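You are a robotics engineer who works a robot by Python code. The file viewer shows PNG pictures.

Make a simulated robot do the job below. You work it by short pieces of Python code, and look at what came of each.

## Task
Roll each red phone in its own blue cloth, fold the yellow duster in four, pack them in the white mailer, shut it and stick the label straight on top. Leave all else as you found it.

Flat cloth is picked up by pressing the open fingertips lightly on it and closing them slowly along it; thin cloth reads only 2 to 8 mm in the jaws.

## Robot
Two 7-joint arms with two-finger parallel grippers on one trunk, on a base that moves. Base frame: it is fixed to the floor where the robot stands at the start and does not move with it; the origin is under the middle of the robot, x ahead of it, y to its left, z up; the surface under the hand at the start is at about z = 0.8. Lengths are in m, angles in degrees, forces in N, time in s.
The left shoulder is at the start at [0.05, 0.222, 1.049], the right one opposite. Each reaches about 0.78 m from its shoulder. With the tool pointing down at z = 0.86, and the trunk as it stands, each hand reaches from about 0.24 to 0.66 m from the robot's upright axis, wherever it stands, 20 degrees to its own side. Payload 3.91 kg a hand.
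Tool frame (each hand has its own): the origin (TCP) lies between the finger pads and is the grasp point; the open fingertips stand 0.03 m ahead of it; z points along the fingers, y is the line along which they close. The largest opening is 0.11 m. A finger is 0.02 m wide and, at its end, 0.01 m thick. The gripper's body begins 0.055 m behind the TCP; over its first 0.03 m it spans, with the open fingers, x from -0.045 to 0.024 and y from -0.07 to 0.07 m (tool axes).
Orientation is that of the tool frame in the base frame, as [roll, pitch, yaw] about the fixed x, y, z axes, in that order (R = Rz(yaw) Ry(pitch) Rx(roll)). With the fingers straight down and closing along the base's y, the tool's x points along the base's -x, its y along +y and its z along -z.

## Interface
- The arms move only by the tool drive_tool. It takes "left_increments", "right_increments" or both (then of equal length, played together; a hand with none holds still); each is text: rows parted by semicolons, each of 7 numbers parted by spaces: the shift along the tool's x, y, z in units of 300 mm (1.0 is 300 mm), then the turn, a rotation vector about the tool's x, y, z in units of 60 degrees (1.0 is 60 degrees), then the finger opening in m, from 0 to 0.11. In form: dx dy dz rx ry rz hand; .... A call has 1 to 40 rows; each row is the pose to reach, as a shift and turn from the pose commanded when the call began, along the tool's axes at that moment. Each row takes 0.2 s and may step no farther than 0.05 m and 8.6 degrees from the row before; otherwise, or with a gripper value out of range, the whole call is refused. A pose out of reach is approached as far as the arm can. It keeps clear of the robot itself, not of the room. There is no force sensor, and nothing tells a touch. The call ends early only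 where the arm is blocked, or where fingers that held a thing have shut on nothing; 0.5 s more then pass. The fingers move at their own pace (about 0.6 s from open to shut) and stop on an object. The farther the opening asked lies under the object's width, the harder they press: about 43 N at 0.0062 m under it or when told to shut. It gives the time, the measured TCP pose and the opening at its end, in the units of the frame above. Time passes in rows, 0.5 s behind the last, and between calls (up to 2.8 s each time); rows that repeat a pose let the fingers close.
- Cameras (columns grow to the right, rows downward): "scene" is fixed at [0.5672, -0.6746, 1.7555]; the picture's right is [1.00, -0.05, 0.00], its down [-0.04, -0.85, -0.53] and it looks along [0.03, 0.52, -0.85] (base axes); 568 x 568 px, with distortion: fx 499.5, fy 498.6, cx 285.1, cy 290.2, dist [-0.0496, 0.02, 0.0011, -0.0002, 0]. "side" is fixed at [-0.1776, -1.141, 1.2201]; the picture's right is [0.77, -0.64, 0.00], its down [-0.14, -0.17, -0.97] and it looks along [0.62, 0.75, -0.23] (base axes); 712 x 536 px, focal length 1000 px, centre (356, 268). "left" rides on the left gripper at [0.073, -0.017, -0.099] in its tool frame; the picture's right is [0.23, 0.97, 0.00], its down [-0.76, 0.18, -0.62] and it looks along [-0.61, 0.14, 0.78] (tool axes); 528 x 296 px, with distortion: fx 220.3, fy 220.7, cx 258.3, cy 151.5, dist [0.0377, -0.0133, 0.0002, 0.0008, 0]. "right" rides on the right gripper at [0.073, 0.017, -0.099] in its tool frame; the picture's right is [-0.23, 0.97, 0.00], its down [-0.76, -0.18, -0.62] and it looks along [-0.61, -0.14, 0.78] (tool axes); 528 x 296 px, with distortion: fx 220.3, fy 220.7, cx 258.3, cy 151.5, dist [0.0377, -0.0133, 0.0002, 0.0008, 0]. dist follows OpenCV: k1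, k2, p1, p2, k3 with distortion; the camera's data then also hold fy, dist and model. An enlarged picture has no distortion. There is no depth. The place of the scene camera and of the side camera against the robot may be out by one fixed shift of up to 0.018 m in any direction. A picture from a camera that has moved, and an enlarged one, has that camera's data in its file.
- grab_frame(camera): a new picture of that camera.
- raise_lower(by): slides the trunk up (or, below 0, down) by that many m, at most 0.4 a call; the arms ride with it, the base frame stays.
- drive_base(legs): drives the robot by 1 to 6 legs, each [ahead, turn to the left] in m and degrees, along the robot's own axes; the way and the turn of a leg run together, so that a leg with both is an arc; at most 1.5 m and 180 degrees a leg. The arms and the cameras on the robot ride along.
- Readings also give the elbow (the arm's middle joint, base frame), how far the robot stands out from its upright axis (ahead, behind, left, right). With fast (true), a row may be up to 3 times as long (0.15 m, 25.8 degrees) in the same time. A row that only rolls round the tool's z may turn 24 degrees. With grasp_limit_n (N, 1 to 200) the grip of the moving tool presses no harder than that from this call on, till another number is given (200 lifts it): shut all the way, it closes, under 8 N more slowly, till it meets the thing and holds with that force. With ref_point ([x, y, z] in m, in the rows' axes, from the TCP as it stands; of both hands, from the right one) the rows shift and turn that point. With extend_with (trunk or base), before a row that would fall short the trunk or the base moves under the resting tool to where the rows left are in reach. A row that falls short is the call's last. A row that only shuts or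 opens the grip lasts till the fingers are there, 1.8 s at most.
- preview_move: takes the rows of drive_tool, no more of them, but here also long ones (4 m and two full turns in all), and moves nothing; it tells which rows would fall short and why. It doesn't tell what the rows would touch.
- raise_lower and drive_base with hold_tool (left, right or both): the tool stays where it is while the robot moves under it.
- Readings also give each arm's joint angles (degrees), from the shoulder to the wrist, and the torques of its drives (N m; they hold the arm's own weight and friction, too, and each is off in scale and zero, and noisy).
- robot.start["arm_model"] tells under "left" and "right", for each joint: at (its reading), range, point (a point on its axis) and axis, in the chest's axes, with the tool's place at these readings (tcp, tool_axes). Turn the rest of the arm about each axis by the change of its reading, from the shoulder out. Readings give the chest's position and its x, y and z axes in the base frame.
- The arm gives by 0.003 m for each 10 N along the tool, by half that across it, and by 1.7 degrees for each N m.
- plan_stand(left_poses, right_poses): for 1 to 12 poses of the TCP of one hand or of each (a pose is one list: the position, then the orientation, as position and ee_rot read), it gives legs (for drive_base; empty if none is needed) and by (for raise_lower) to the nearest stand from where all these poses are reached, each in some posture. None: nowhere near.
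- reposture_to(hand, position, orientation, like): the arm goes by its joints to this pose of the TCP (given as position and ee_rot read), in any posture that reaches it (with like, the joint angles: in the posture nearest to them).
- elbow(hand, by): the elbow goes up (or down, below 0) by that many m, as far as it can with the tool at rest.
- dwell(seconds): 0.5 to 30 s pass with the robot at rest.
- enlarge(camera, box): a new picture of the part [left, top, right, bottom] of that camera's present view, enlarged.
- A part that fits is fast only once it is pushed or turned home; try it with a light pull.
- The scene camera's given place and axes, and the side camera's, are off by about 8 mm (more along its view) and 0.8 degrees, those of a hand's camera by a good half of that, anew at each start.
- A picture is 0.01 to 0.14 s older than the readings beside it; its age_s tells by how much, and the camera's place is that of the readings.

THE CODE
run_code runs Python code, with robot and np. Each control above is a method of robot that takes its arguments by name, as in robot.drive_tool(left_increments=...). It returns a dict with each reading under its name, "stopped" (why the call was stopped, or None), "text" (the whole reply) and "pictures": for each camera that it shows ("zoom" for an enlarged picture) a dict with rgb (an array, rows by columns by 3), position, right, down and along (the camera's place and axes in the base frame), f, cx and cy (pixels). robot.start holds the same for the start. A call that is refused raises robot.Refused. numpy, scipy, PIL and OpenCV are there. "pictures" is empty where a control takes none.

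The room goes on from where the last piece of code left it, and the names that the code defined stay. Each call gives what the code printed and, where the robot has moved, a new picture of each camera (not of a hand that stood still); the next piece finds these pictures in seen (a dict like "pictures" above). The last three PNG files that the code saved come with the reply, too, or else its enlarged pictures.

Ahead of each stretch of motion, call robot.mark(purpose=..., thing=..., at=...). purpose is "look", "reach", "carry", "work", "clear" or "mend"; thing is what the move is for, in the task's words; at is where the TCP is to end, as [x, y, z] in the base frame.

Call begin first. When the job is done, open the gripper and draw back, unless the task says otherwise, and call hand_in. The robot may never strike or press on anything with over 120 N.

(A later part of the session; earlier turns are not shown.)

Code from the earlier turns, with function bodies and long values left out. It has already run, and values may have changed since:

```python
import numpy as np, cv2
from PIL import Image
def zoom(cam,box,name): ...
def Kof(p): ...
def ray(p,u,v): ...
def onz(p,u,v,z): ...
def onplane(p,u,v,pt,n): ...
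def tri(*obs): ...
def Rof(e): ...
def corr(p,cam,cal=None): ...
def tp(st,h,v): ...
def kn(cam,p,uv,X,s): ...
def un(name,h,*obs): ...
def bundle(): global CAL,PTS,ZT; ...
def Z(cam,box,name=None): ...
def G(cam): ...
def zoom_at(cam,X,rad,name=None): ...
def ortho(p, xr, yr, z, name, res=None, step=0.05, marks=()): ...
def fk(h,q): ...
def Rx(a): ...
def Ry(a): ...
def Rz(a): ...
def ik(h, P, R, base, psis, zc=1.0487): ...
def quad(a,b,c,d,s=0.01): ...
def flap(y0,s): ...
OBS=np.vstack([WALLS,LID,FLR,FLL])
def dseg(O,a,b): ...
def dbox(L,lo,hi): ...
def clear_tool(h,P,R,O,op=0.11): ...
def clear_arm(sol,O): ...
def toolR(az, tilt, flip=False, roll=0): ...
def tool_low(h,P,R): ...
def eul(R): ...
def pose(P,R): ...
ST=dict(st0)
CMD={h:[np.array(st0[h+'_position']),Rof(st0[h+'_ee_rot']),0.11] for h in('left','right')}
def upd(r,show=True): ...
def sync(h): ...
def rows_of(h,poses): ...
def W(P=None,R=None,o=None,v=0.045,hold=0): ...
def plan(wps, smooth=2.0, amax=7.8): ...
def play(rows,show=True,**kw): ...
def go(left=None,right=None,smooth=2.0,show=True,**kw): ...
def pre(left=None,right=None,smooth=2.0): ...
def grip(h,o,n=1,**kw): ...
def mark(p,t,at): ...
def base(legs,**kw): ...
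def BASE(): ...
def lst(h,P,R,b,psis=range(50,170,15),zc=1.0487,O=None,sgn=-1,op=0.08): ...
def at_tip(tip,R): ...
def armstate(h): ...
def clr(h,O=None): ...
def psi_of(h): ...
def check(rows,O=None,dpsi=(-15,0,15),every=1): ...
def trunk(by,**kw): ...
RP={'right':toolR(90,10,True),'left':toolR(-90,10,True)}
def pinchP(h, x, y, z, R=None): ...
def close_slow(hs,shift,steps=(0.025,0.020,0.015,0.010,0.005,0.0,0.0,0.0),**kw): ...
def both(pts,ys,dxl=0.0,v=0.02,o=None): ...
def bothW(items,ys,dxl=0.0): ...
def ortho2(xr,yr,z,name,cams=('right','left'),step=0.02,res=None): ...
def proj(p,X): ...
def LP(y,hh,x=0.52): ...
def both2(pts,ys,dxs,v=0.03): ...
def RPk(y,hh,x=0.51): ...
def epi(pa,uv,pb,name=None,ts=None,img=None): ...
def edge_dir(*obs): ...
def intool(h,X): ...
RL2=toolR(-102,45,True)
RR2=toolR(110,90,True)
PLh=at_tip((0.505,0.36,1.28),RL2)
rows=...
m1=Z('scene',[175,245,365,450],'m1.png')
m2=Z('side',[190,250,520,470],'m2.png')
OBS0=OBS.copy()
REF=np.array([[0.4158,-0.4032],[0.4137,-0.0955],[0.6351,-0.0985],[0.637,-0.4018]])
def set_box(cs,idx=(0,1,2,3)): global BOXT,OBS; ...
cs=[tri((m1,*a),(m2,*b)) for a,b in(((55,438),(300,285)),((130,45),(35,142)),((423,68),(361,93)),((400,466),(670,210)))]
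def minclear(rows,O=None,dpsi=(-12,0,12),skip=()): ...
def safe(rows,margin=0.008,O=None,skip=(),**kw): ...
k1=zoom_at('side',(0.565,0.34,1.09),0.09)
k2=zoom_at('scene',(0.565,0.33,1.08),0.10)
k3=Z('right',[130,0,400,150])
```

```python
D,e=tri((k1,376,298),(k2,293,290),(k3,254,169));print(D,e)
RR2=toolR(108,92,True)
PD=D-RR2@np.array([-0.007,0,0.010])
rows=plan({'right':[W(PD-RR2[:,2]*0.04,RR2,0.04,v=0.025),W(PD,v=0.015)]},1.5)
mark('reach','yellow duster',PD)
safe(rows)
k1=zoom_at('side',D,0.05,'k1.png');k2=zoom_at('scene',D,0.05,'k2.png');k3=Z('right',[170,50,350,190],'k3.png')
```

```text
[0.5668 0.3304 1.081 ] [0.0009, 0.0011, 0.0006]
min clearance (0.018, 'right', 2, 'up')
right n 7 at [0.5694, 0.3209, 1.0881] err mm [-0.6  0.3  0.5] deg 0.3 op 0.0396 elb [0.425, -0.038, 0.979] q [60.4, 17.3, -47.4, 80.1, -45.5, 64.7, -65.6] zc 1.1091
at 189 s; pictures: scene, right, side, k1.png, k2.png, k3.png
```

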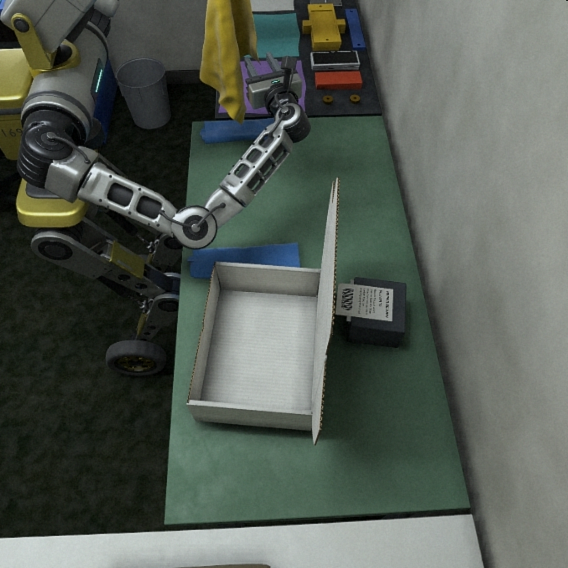

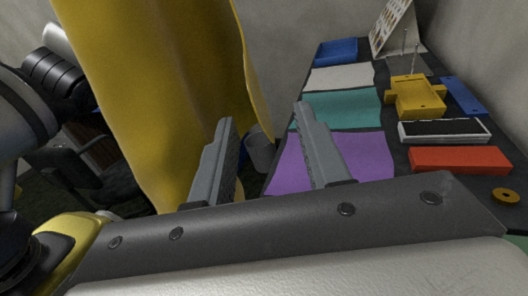

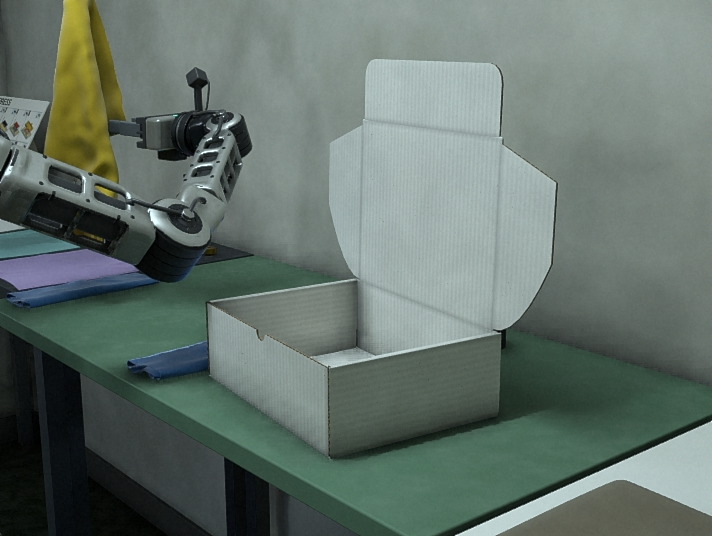

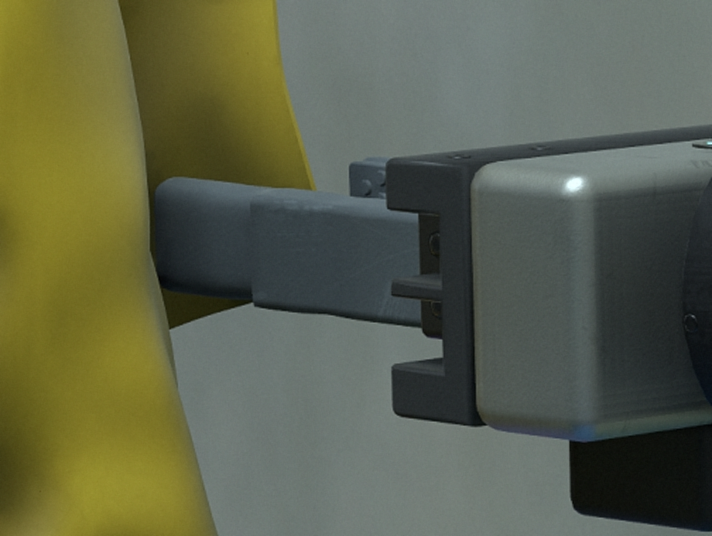

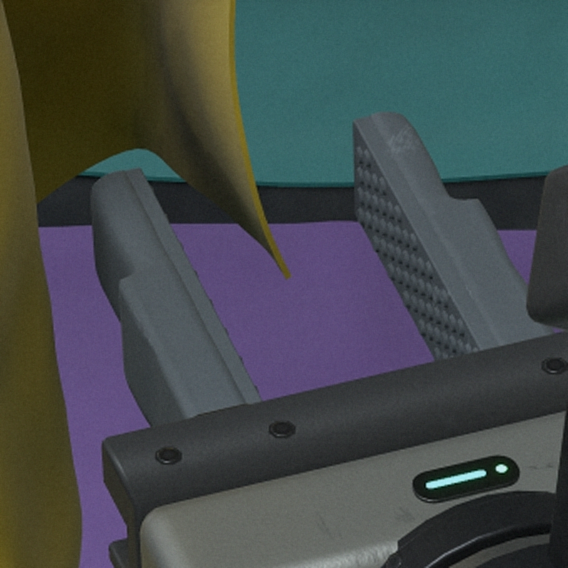

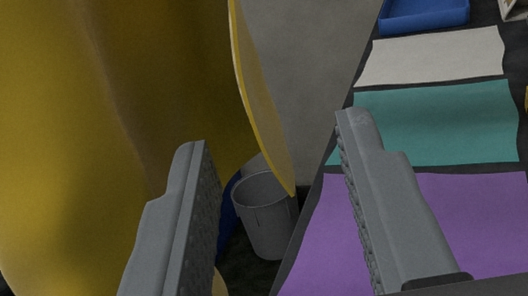

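```python
play({'right':[(CMD['right'][0],RR2,o) for o in(0.028,0.016,0.006,0.0,0.0,0.0)]},grasp_limit_n=25)
RS={'right':toolR(90,28,True),'left':toolR(-90,28,True)}
def tipP(h,x,y,z,R=None):
    R=RS[h] if R is None else R; return at_tip((x,y,z),R)
yD=(0.137,0.349)
if ST['right_opening']>0.0003:
    Rm=toolR(98,58,True);Lm=toolR(-96,36,True)
    rows=pre(right=[W(tipP('right',0.57,0.235,1.085,Rm),Rm,v=0.03),W(tipP('right',0.60,yD[0],1.08),RS['right'],v=0.03)],
             left=[W(tipP('left',0.55,0.385,1.18,Lm),Lm,v=0.03),W(tipP('left',0.60,yD[1],1.08),RS['left'],v=0.03)])
    mark('work','yellow duster',tipP('right',0.60,yD[0],1.08))
    safe(rows)
k1=zoom_at('side',(0.60,0.24,0.97),0.17,'k1.png');k2=zoom_at('scene',(0.60,0.24,0.95),0.18,'k2.png')
```

```text
right n 6 at [0.5698, 0.3205, 1.0882] err mm [-0.2 -0.1  0.6] deg 0.3 op 0.0018 elb [0.425, -0.038, 0.979] q [60.5, 17.4, -47.3, 80.0, -45.4, 64.7, -65.6] zc 1.1091
rows 11 every row is in reach
min clearance (0.021, 'right', 1, 'up')
left n 11 at [0.5999, 0.3632, 1.107] err mm [-0.1  0.1  0.5] deg 0.3 op 0.0018 elb [0.375, 0.631, 1.253] q [126.0, 33.7, -113.7, 81.7, -39.6, 74.2, -50.7] zc 1.1082
right n 11 at [0.5999, 0.1224, 1.1065] err mm [-0.1 -0.5  0. ] deg 0.1 op 0.0018 elb [0.409, -0.136, 1.139] q [95.4, 38.9, -65.8, 83.3, -69.7, 96.6, -37.9] zc 1.1082
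at 195 s; pictures: scene, right, left, side, k1.png, k2.png
```

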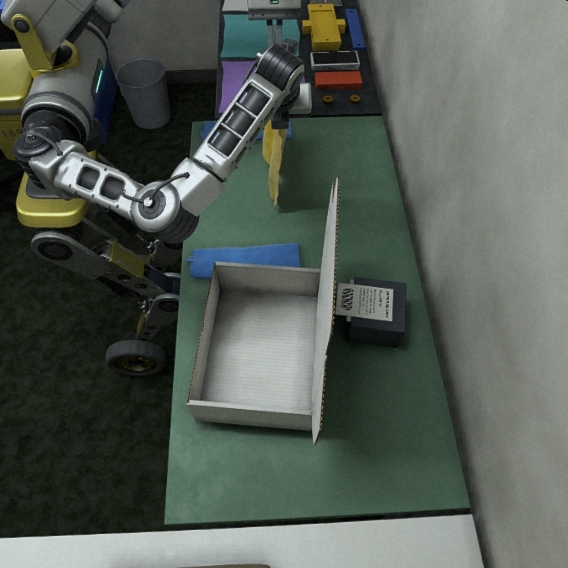

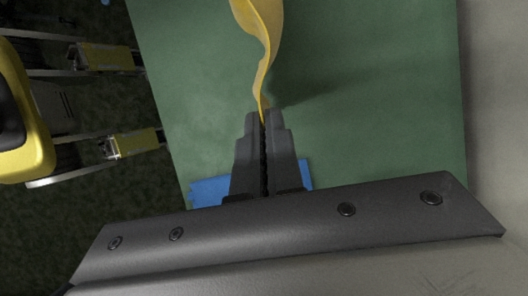

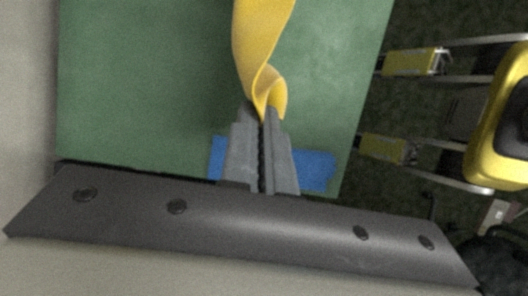

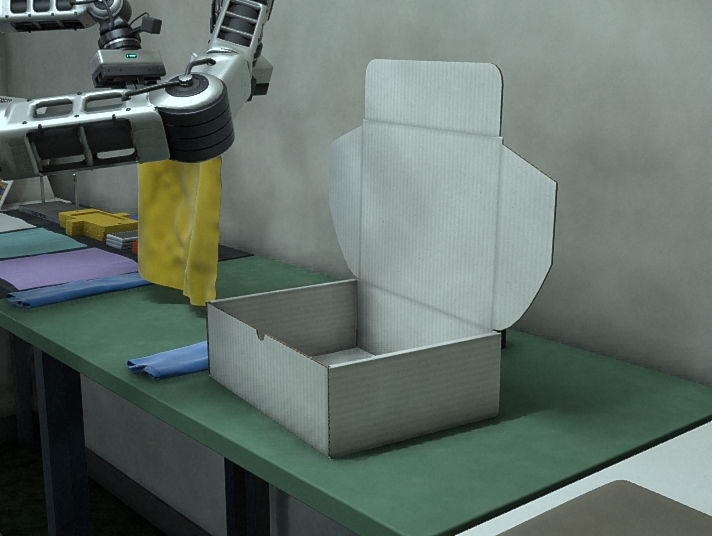

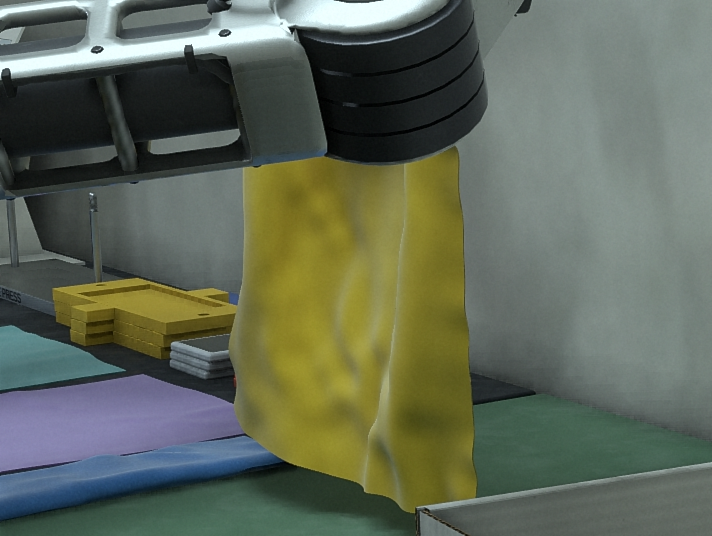

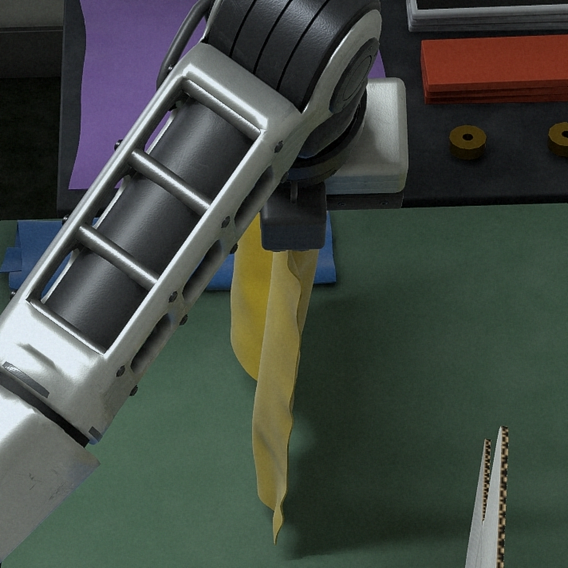

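```python
print(tri((k2,277,545),(k1,476,498)))
RS={'right':toolR(90,10,True),'left':toolR(-90,4,True)}
yD=(0.128,0.356)
def two(pts,v=0.025,ys=None,o=None,dxl=0.0):
    ys=yD if ys is None else ys
    return dict(right=[W(tipP('right',x,ys[0],z),RS['right'],v=v,o=o) for x,z in pts],left=[W(tipP('left',x+dxl,ys[1],z),RS['left'],v=v,o=o) for x,z in pts])
rows=pre(**two([(0.635,1.05),(0.62,1.02),(0.56,0.97),(0.49,0.915),(0.45,0.885)]))
mark('work','yellow duster',tipP('right',0.45,yD[0],0.885))
safe(rows)
k1=zoom_at('side',(0.55,0.24,0.84),0.12,'k1.png');k2=zoom_at('scene',(0.56,0.24,0.82),0.17,'k2.png')
```

```text
(array([0.5923, 0.1042, 0.851 ]), [0.0059, 0.0059])
rows 16 every row is in reach
min clearance (0.051, 'right', 13, 'up')
left n 16 at [0.4503, 0.3586, 0.9151] err mm [0.3 0.5 0.2] deg 0.2 op 0.0018 elb [0.389, 0.615, 1.248] q [124.0, 29.6, -127.7, 124.8, -73.4, 55.1, -10.1] zc 1.1091
right n 16 at [0.4499, 0.1231, 0.9145] err mm [-0.1  0.3 -0. ] deg 0.1 op 0.0018 elb [0.366, -0.185, 1.081] q [81.0, 51.8, -81.7, 128.8, -91.2, 84.7, -13.1] zc 1.1091
at 201 s; pictures: scene, right, left, side, k1.png, k2.png
```

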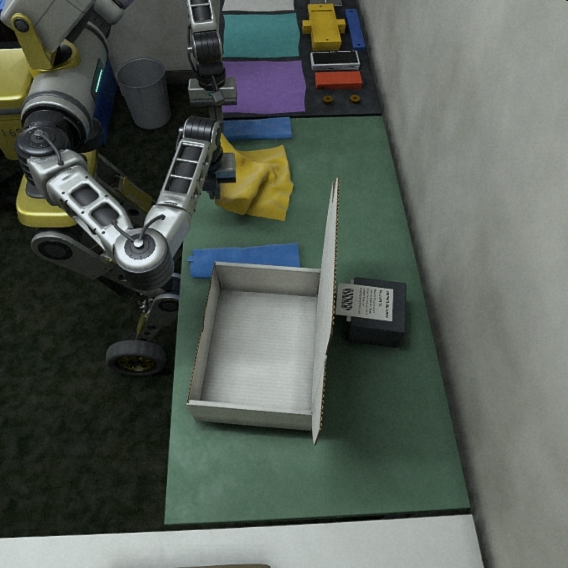

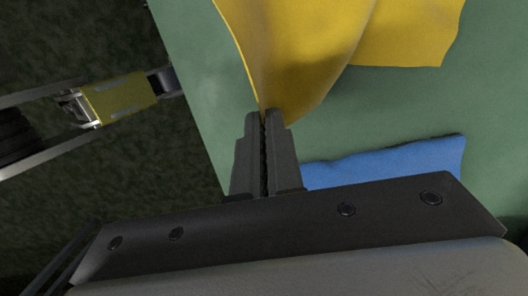

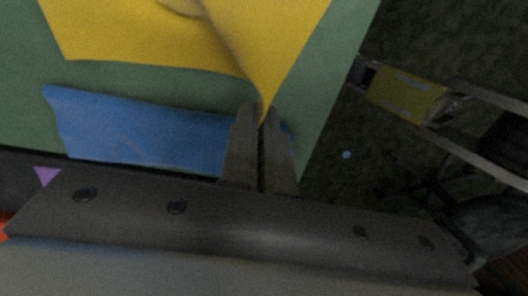

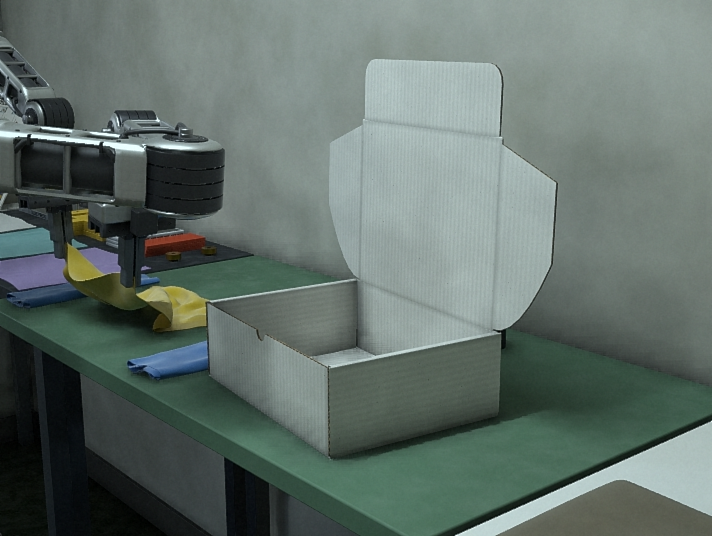

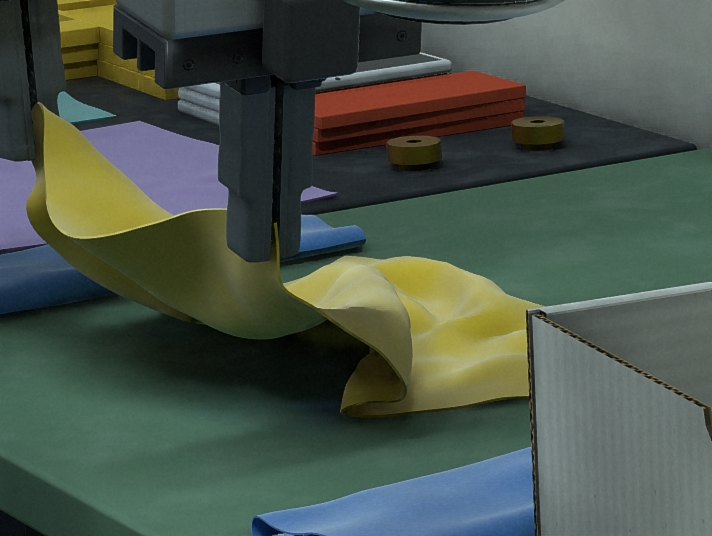

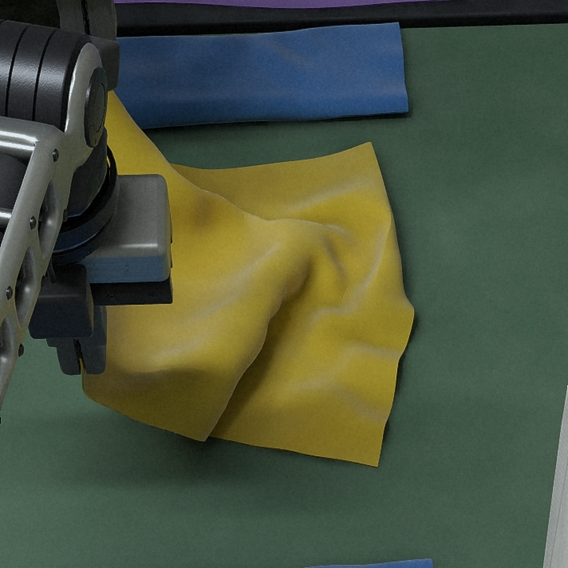

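```python
pts=[onz(k2,*uv,0.802) for uv in[(371,142),(392,235),(414,310),(398,360),(378,466)]];print(np.array(pts),sum(np.linalg.norm(pts[i+1]-pts[i]) for i in range(4)))
print('right edge',onz(k2,210,438,0.802),onz(corr(k1,'side',{'side':np.zeros(6)}),343,413,0.802),tri((k1,410,400),(k2,205,441)))
print('left edge',onz(k2,175,166,0.802),onz(k2,250,168,0.802))
ortho2((0.40,0.70),(0.08,0.42),0.802,'o1.png',cams=('right','left'),res=0.0006)
```

```text
[[0.6172 0.385  0.802 ]
 [0.6269 0.3009 0.802 ]
 [0.6374 0.2367 0.802 ]
 [0.6257 0.1966 0.802 ]
 [0.6102 0.1153 0.802 ]] 0.27428504894294964
right edge [0.5126 0.1406 0.802 ] [0.4973 0.159  0.802 ] (array([0.5113, 0.1281, 0.8128]), [0.0013, 0.0013])
left edge [0.4903 0.3684 0.802 ] [0.5385 0.3645 0.802 ]
at 201 s; pictures: o1.png
```

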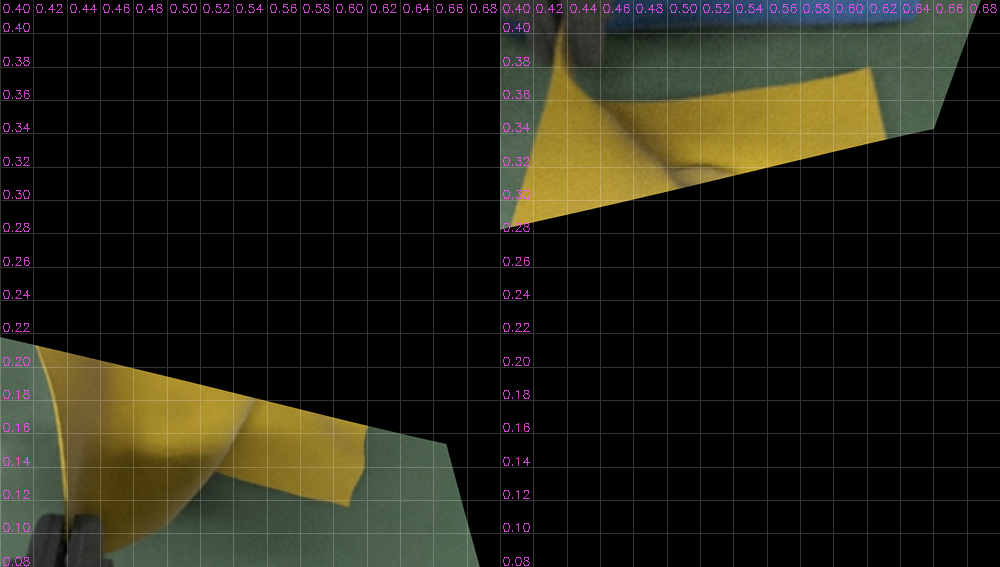

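```python
yD=(0.118,0.375)
rows=pre(**two([(0.44,0.915),(0.405,0.955),(0.392,0.95),(0.392,0.915)],v=0.022))
mark('work','yellow duster',tipP('right',0.392,yD[0],0.915))
safe(rows)
k1=zoom_at('side',(0.50,0.24,0.85),0.12,'k1.png');k2=zoom_at('scene',(0.54,0.24,0.82),0.17,'k2.png')
ortho2((0.36,0.68),(0.08,0.42),0.802,'o1.png',cams=('right','left'),res=0.0006)
```

```text
rows 9 every row is in reach
min clearance (0.09, 'right', 0, 'up')
left n 9 at [0.3917, 0.3775, 0.9456] err mm [-0.3  0.4  0.7] deg 0.1 op 0.0018 elb [0.353, 0.644, 1.268] q [132.6, 36.2, -126.3, 138.1, -71.1, 57.2, -4.6] zc 1.1082
right n 9 at [0.3919, 0.1135, 0.9451] err mm [-0.1  0.7  0.6] deg 0.2 op 0.0018 elb [0.347, -0.202, 1.094] q [83.9, 56.8, -77.1, 141.4, -85.0, 87.4, -5.0] zc 1.1082
at 203 s; pictures: scene, right, left, side, k1.png, k2.png, o1.png
```

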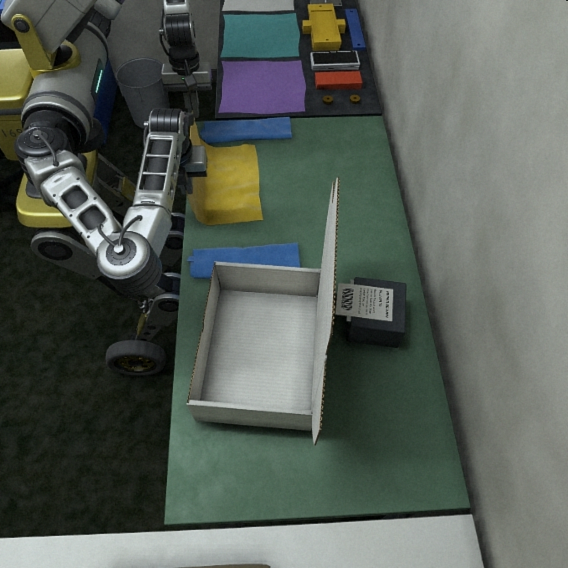

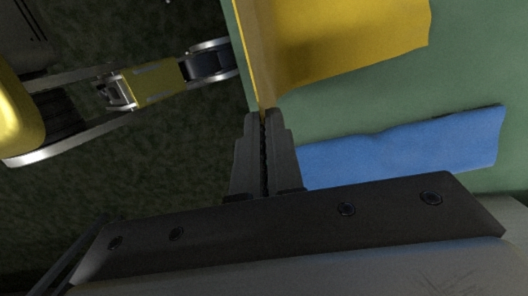

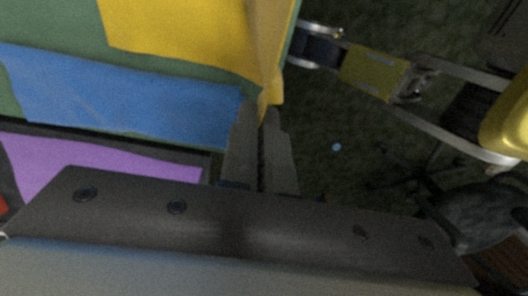

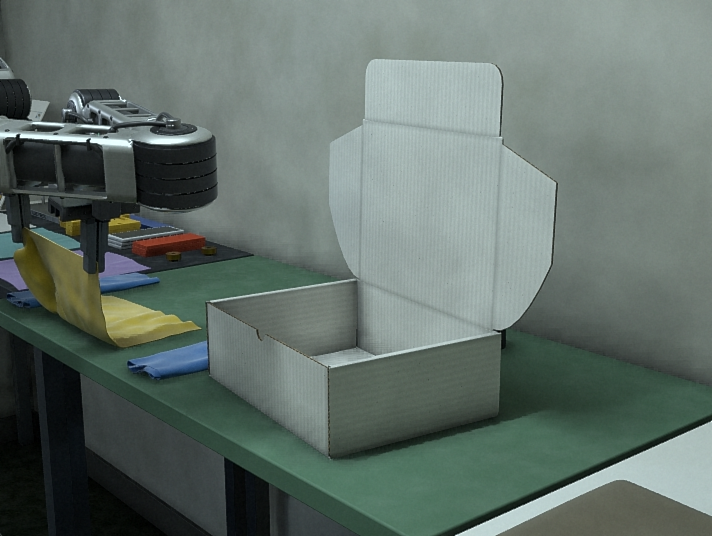

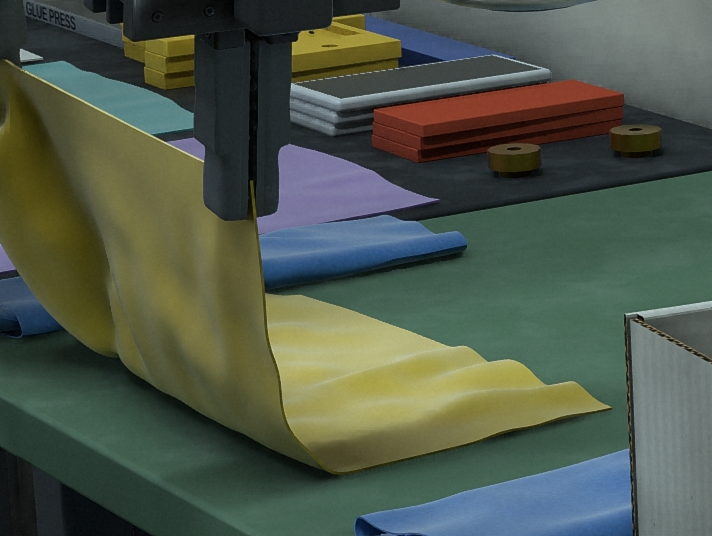

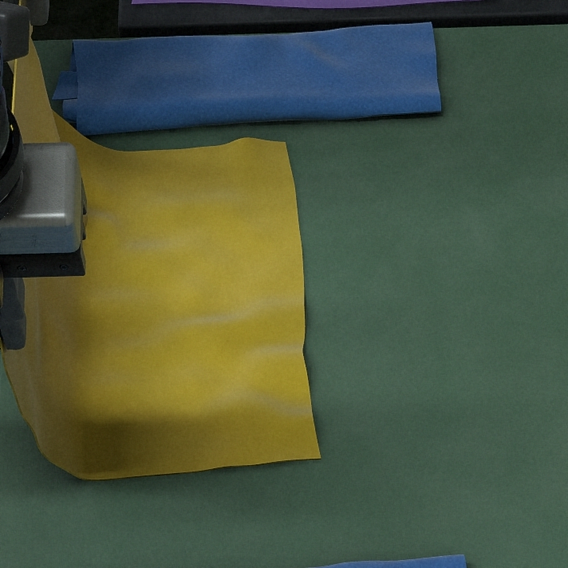

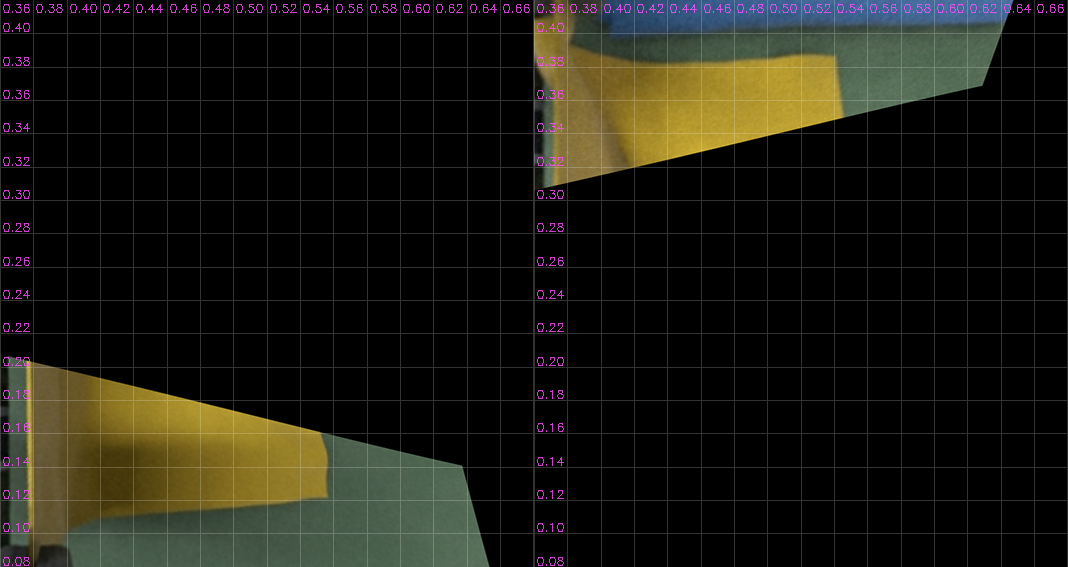

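```python
def lean(h,a): return Ry(a)@RS[h]
def twoL(pts,v=0.022,o=None):
    return dict(right=[W(tipP('right',x+dx,y0,z,lean('right',a)),lean('right',a),v=v,o=o) for x,z,a,dx,y0,y1 in pts],left=[W(tipP('left',x-dx,y1,z,lean('left',a)),lean('left',a),v=v,o=o) for x,z,a,dx,y0,y1 in pts])
rows=pre(**twoL([(0.43,0.917,5,0.002,0.119,0.376),(0.478,0.897,15,0.005,0.121,0.377),(0.513,0.858,27,0.007,0.123,0.377),(0.530,0.819,35,0.008,0.124,0.377)]),smooth=1.5)
mark('work','yellow duster',tipP('right',0.538,0.124,0.819,lean('right',35)))
safe(rows)
k1=zoom_at('side',(0.48,0.20,0.82),0.09,'k1.png');k2=zoom_at('scene',(0.50,0.24,0.81),0.17,'k2.png')
ortho2((0.36,0.62),(0.08,0.42),0.803,'o1.png',cams=('right','left'),res=0.0006)
```

```text
rows 11 every row is in reach
min clearance (0.043, 'right', 10, 'table')
left n 11 at [0.5392, 0.3789, 0.8441] err mm [ 0.  -0.2  0.6] deg 0.1 op 0.0018 elb [0.45, 0.558, 1.128] q [96.2, 18.0, -124.6, 69.2, -44.5, 86.6, -52.0] zc 1.1079
right n 11 at [0.5538, 0.1186, 0.8436] err mm [-1.1 -0.2  0.4] deg 0.3 op 0.0018 elb [0.431, -0.085, 1.037] q [74.6, 27.9, -84.9, 67.6, -71.2, 102.1, -45.0] zc 1.1079
at 206 s; pictures: scene, right, left, side, k1.png, k2.png, o1.png
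```

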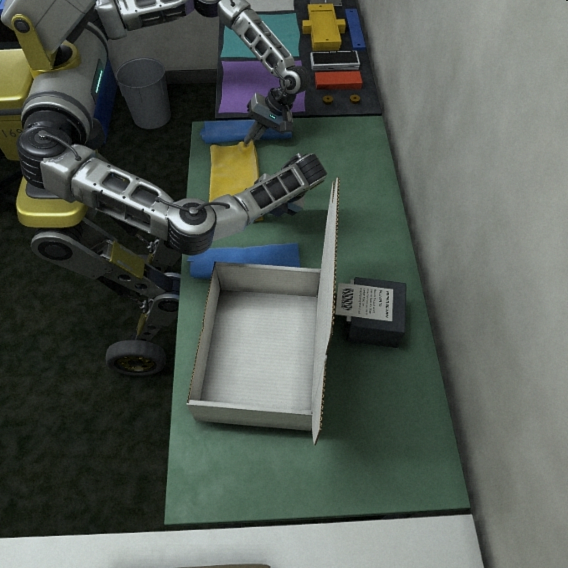

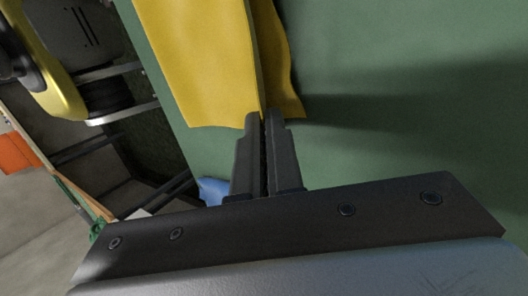

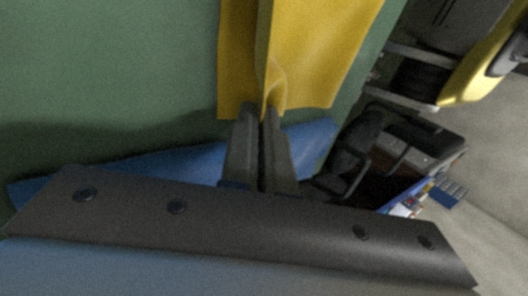

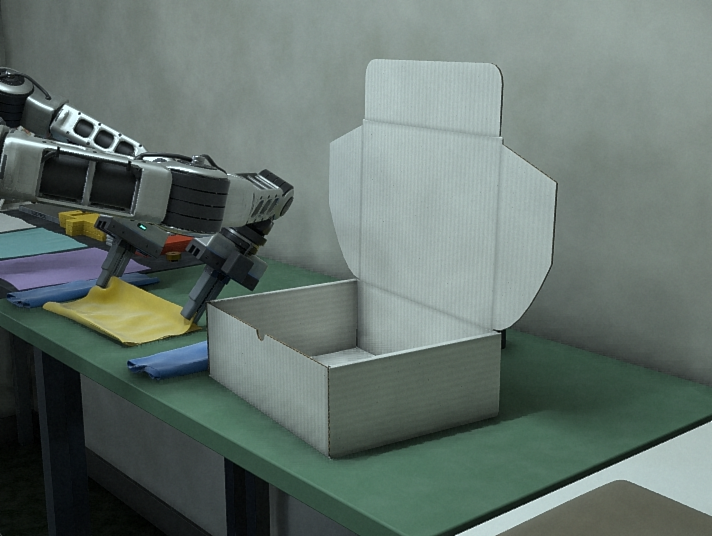

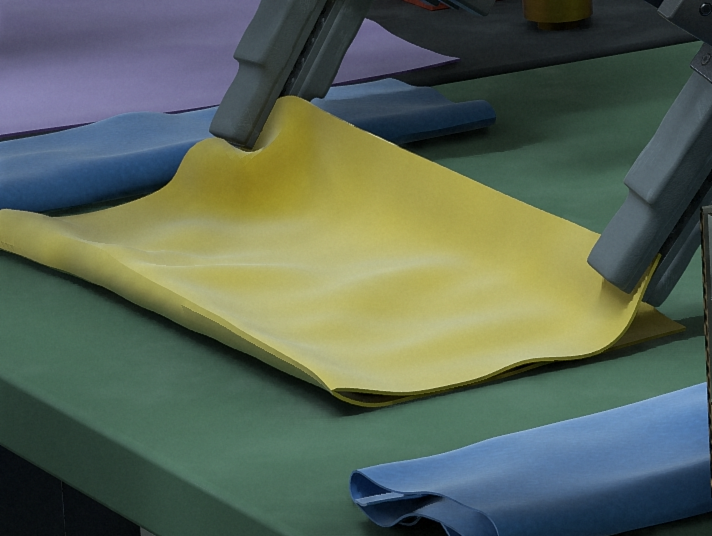

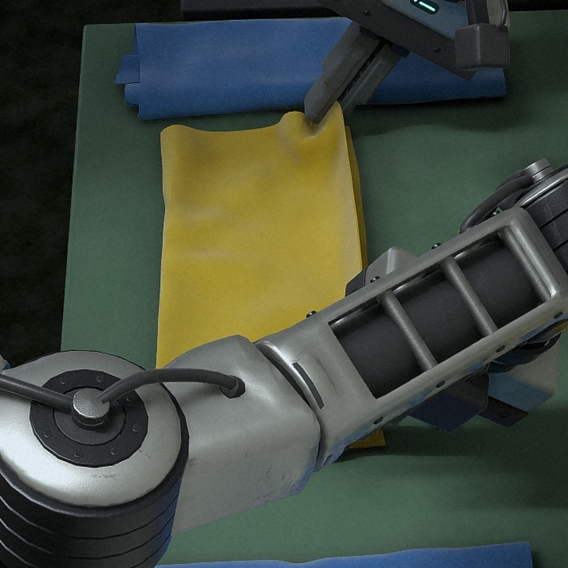

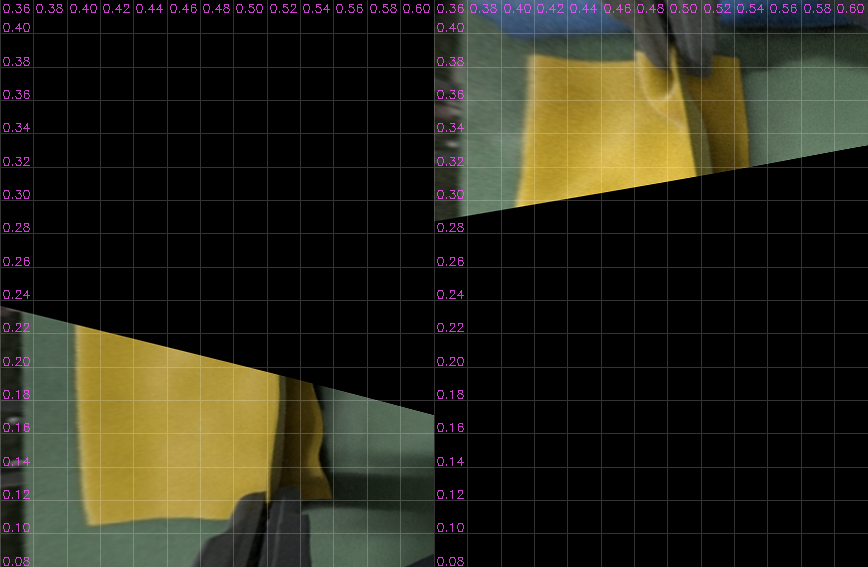

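```python
def rel(h,d,o=None,v=0.02,hold=0,R=None): return W(CMD[h][0]+np.array(d),R,o,v,hold)
mark('clear','yellow duster',CMD['right'][0]+[0.03,0,0.05])
rows=plan({h:[rel(h,(0,0,-0.003),v=0.005),rel(h,(0.001,0,-0.001),o=0.018,hold=3),rel(h,(0.022,0,0.018),v=0.012),rel(h,(0.015,0,0.06),o=0.03,R=lean(h,15))] for h in('left','right')},1.0)
safe(rows,grasp_limit_n=200)
k1=zoom_at('side',(0.48,0.22,0.81),0.09,'k1.png');k2=zoom_at('scene',(0.50,0.24,0.81),0.17,'k2.png')
ortho2((0.36,0.62),(0.08,0.42),0.803,'o1.png',cams=('right','left'),res=0.0006)
```

```text
min clearance (0.04, 'right', 1, 'table')
left n 10 at [0.5542, 0.3798, 0.9038] err mm [0.  0.7 0.3] deg 0.2 op 0.0306 elb [0.425, 0.594, 1.192] q [109.9, 25.4, -123.8, 87.8, -54.4, 73.8, -42.3] zc 1.1086
right n 10 at [0.5697, 0.1188, 0.9038] err mm [-0.2  0.   0.6] deg 0.2 op 0.0306 elb [0.4179, -0.123, 1.077] q [82.4, 36.2, -83.2, 86.3, -78.3, 93.3, -37.8] zc 1.1086
at 209 s; pictures: scene, right, left, side, k1.png, k2.png, o1.png
```

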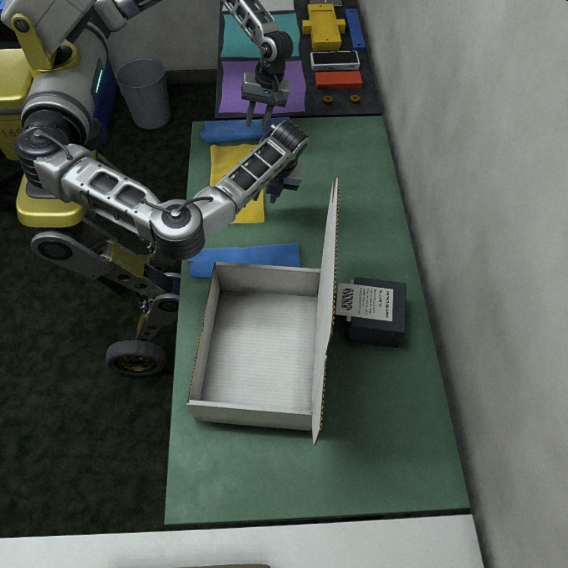

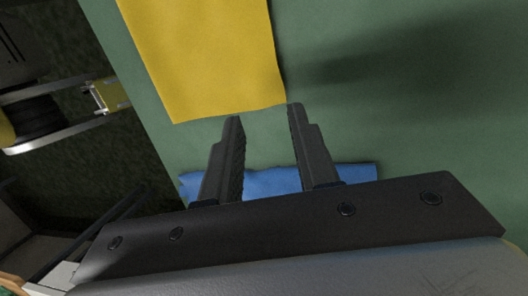

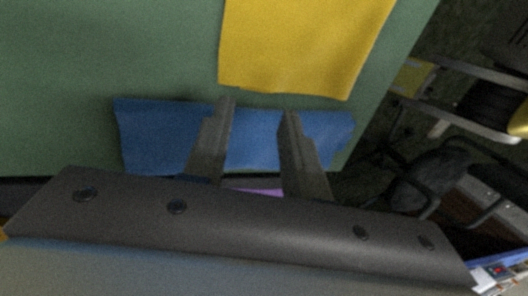

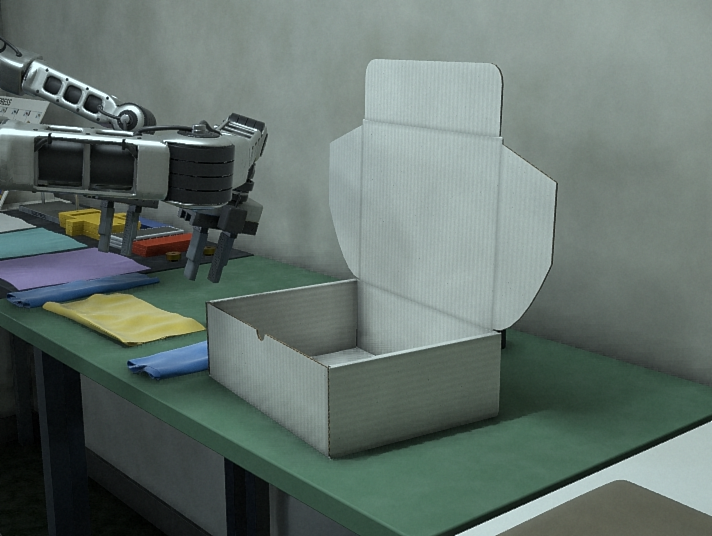

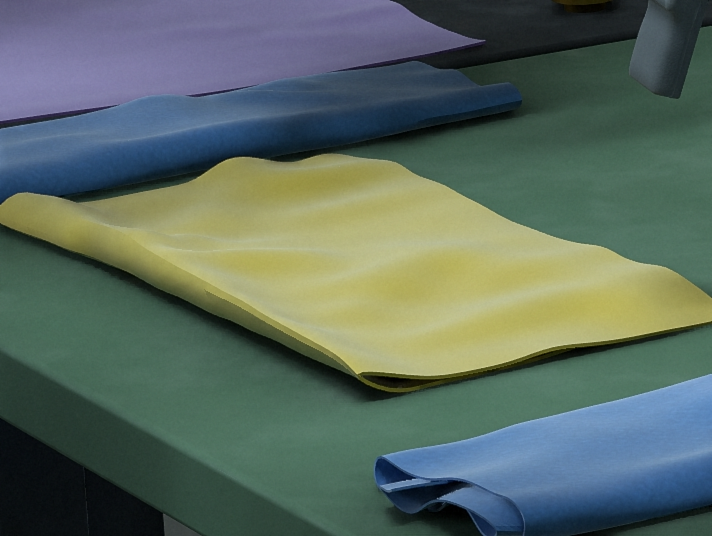

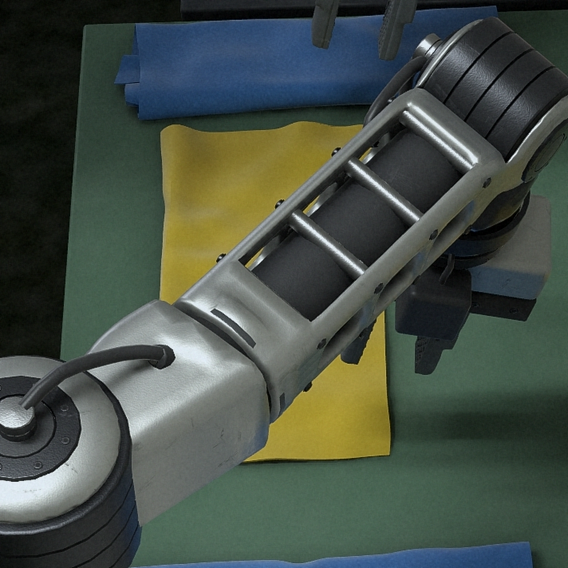

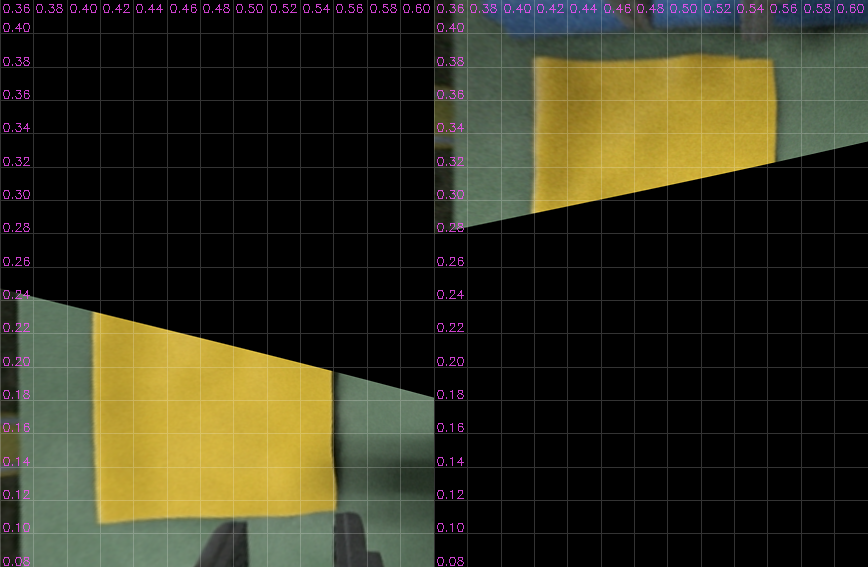

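```python
RF=toolR(0,8,True);PF=pinchP('right',0.490,0.2465,0.8003,RF)
rows=pre(right=[W(PF+[0.02,-0.04,0.06],toolR(40,8,True),0.042),W(PF+[0,0,0.025],RF),W(PF+[0,0,0.007],v=0.012),W(PF,v=0.004)],
         left=[W(pinchP('left',0.50,0.47,0.90),RP['left']),W(pinchP('left',0.47,0.50,0.92)),W(),W()],smooth=1.5)
mark('reach','yellow duster',PF)
safe(rows,grasp_limit_n=30)
close_slow(['right'],(0,0,0),steps=(0.036,0.030,0.024,0.018,0.012,0.006,0.0,0.0,0.0))
k1=zoom_at('side',(0.48,0.22,0.81),0.09,'k1.png');k2=zoom_at('scene',(0.50,0.24,0.81),0.17,'k2.png')
```

```text
rows 17 every row is in reach
min clearance (0.039, 'right', 16, 'up')
left n 17 at [0.4696, 0.5054, 0.9517] err mm [-0.4  0.2  0.4] deg 0.2 op 0.0306 elb [0.275, 0.748, 1.173] q [124.7, 67.1, -123.3, 123.1, -73.1, 74.8, -40.2] zc 1.1079
right n 17 at [0.4855, 0.2466, 0.8329] err mm [-0.3  0.1  1.5] deg 0.3 op 0.0406 elb [0.448, -0.041, 1.044] q [77.5, 19.0, -94.0, 109.2, -111.8, 86.6, 91.8] zc 1.1079
right n 9 at [0.4853, 0.2466, 0.8329] err mm [-0.5  0.1  1.5] deg 0.2 op 0.0022 elb [0.448, -0.041, 1.044] q [77.4, 19.1, -94.0, 109.4, -112.0, 86.6, 92.3] zc 1.1078
at 215 s; pictures: scene, right, left, side, k1.png, k2.png
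```

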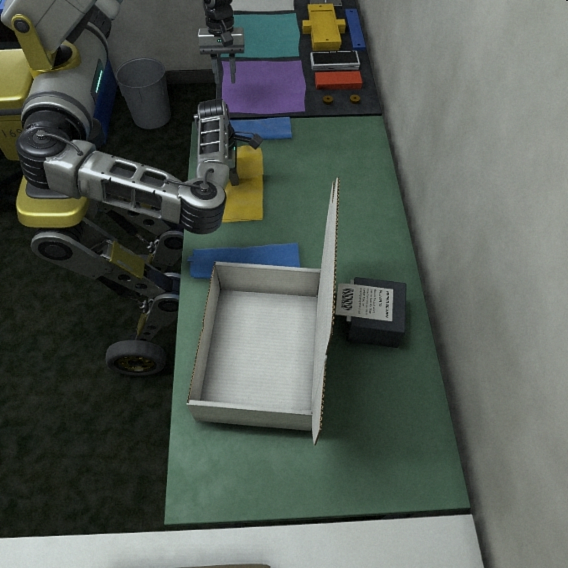

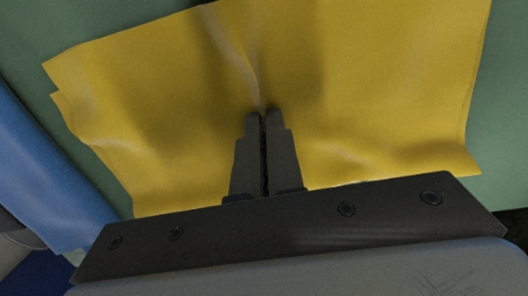

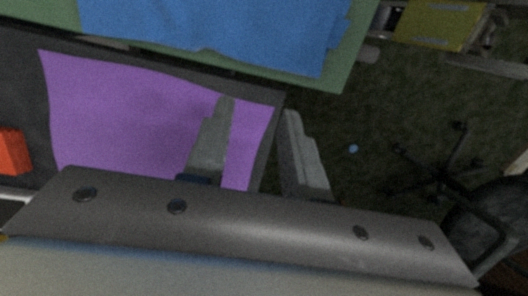

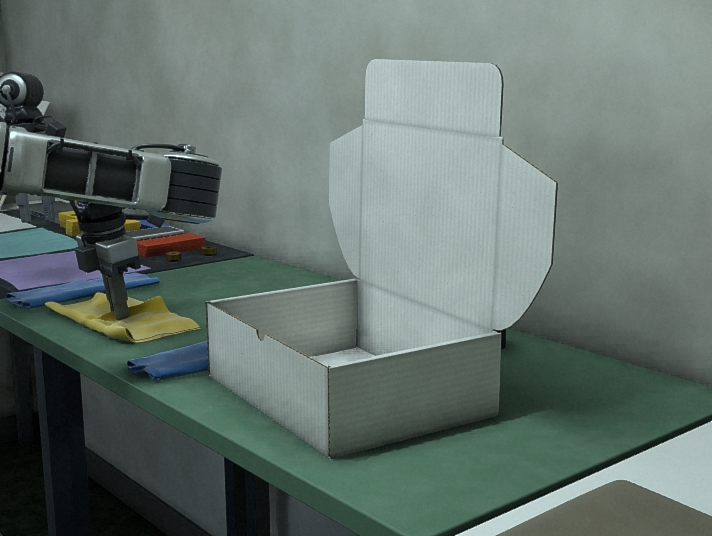

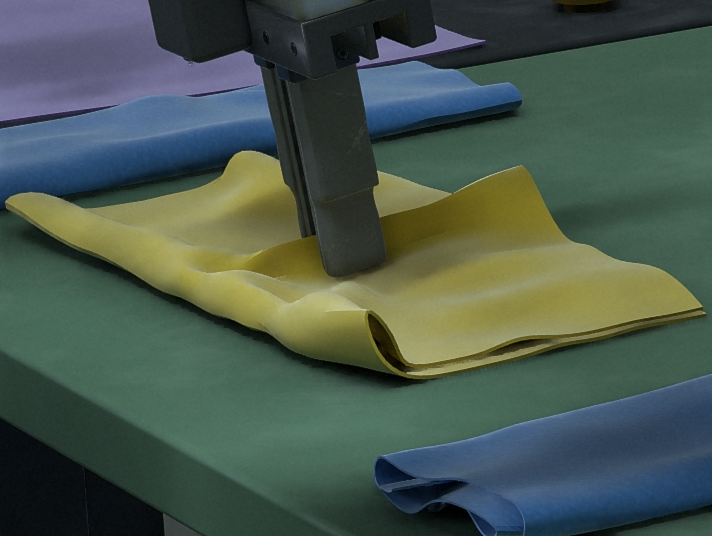

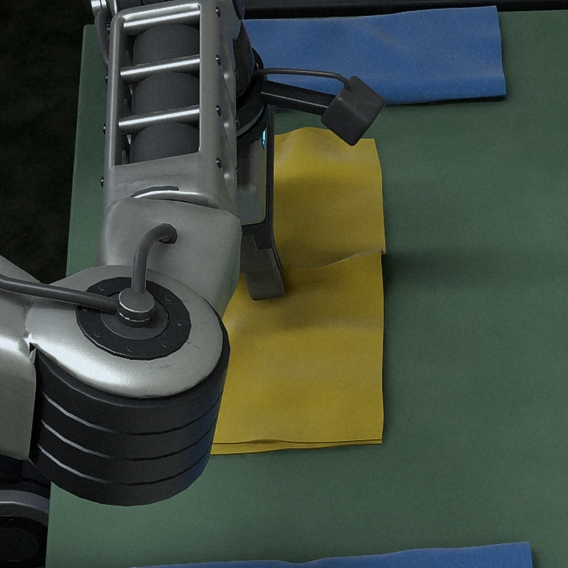

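```python
mark('mend','yellow duster',PF)
play({'right':[(PF,RF,o) for o in(0.008,0.015,0.022,0.029,0.036,0.040,0.040)]},show=False)
RF0=toolR(0,0,True)
go(right=[W(PF+[0,0,0.02],v=0.012),W(pinchP('right',0.49,0.135,0.835,RF0),RF0,0.032)],smooth=1.2)
k1=zoom_at('side',(0.48,0.17,0.81),0.07,'k1.png');k2=zoom_at('scene',(0.50,0.24,0.81),0.17,'k2.png')
ortho2((0.38,0.62),(0.06,0.42),0.802,'o1.png',cams=('right',),res=0.0005)
```

```text
right n 6 at [0.4893, 0.1352, 0.8656] err mm [-0.7  0.2  0.6] deg 0.3 op 0.0328 elb [0.403, -0.141, 1.065] q [79.6, 40.5, -88.6, 116.6, -99.3, 88.5, 76.7] zc 1.1078
at 229 s; pictures: scene, right, side, k1.png, k2.png, o1.png
```

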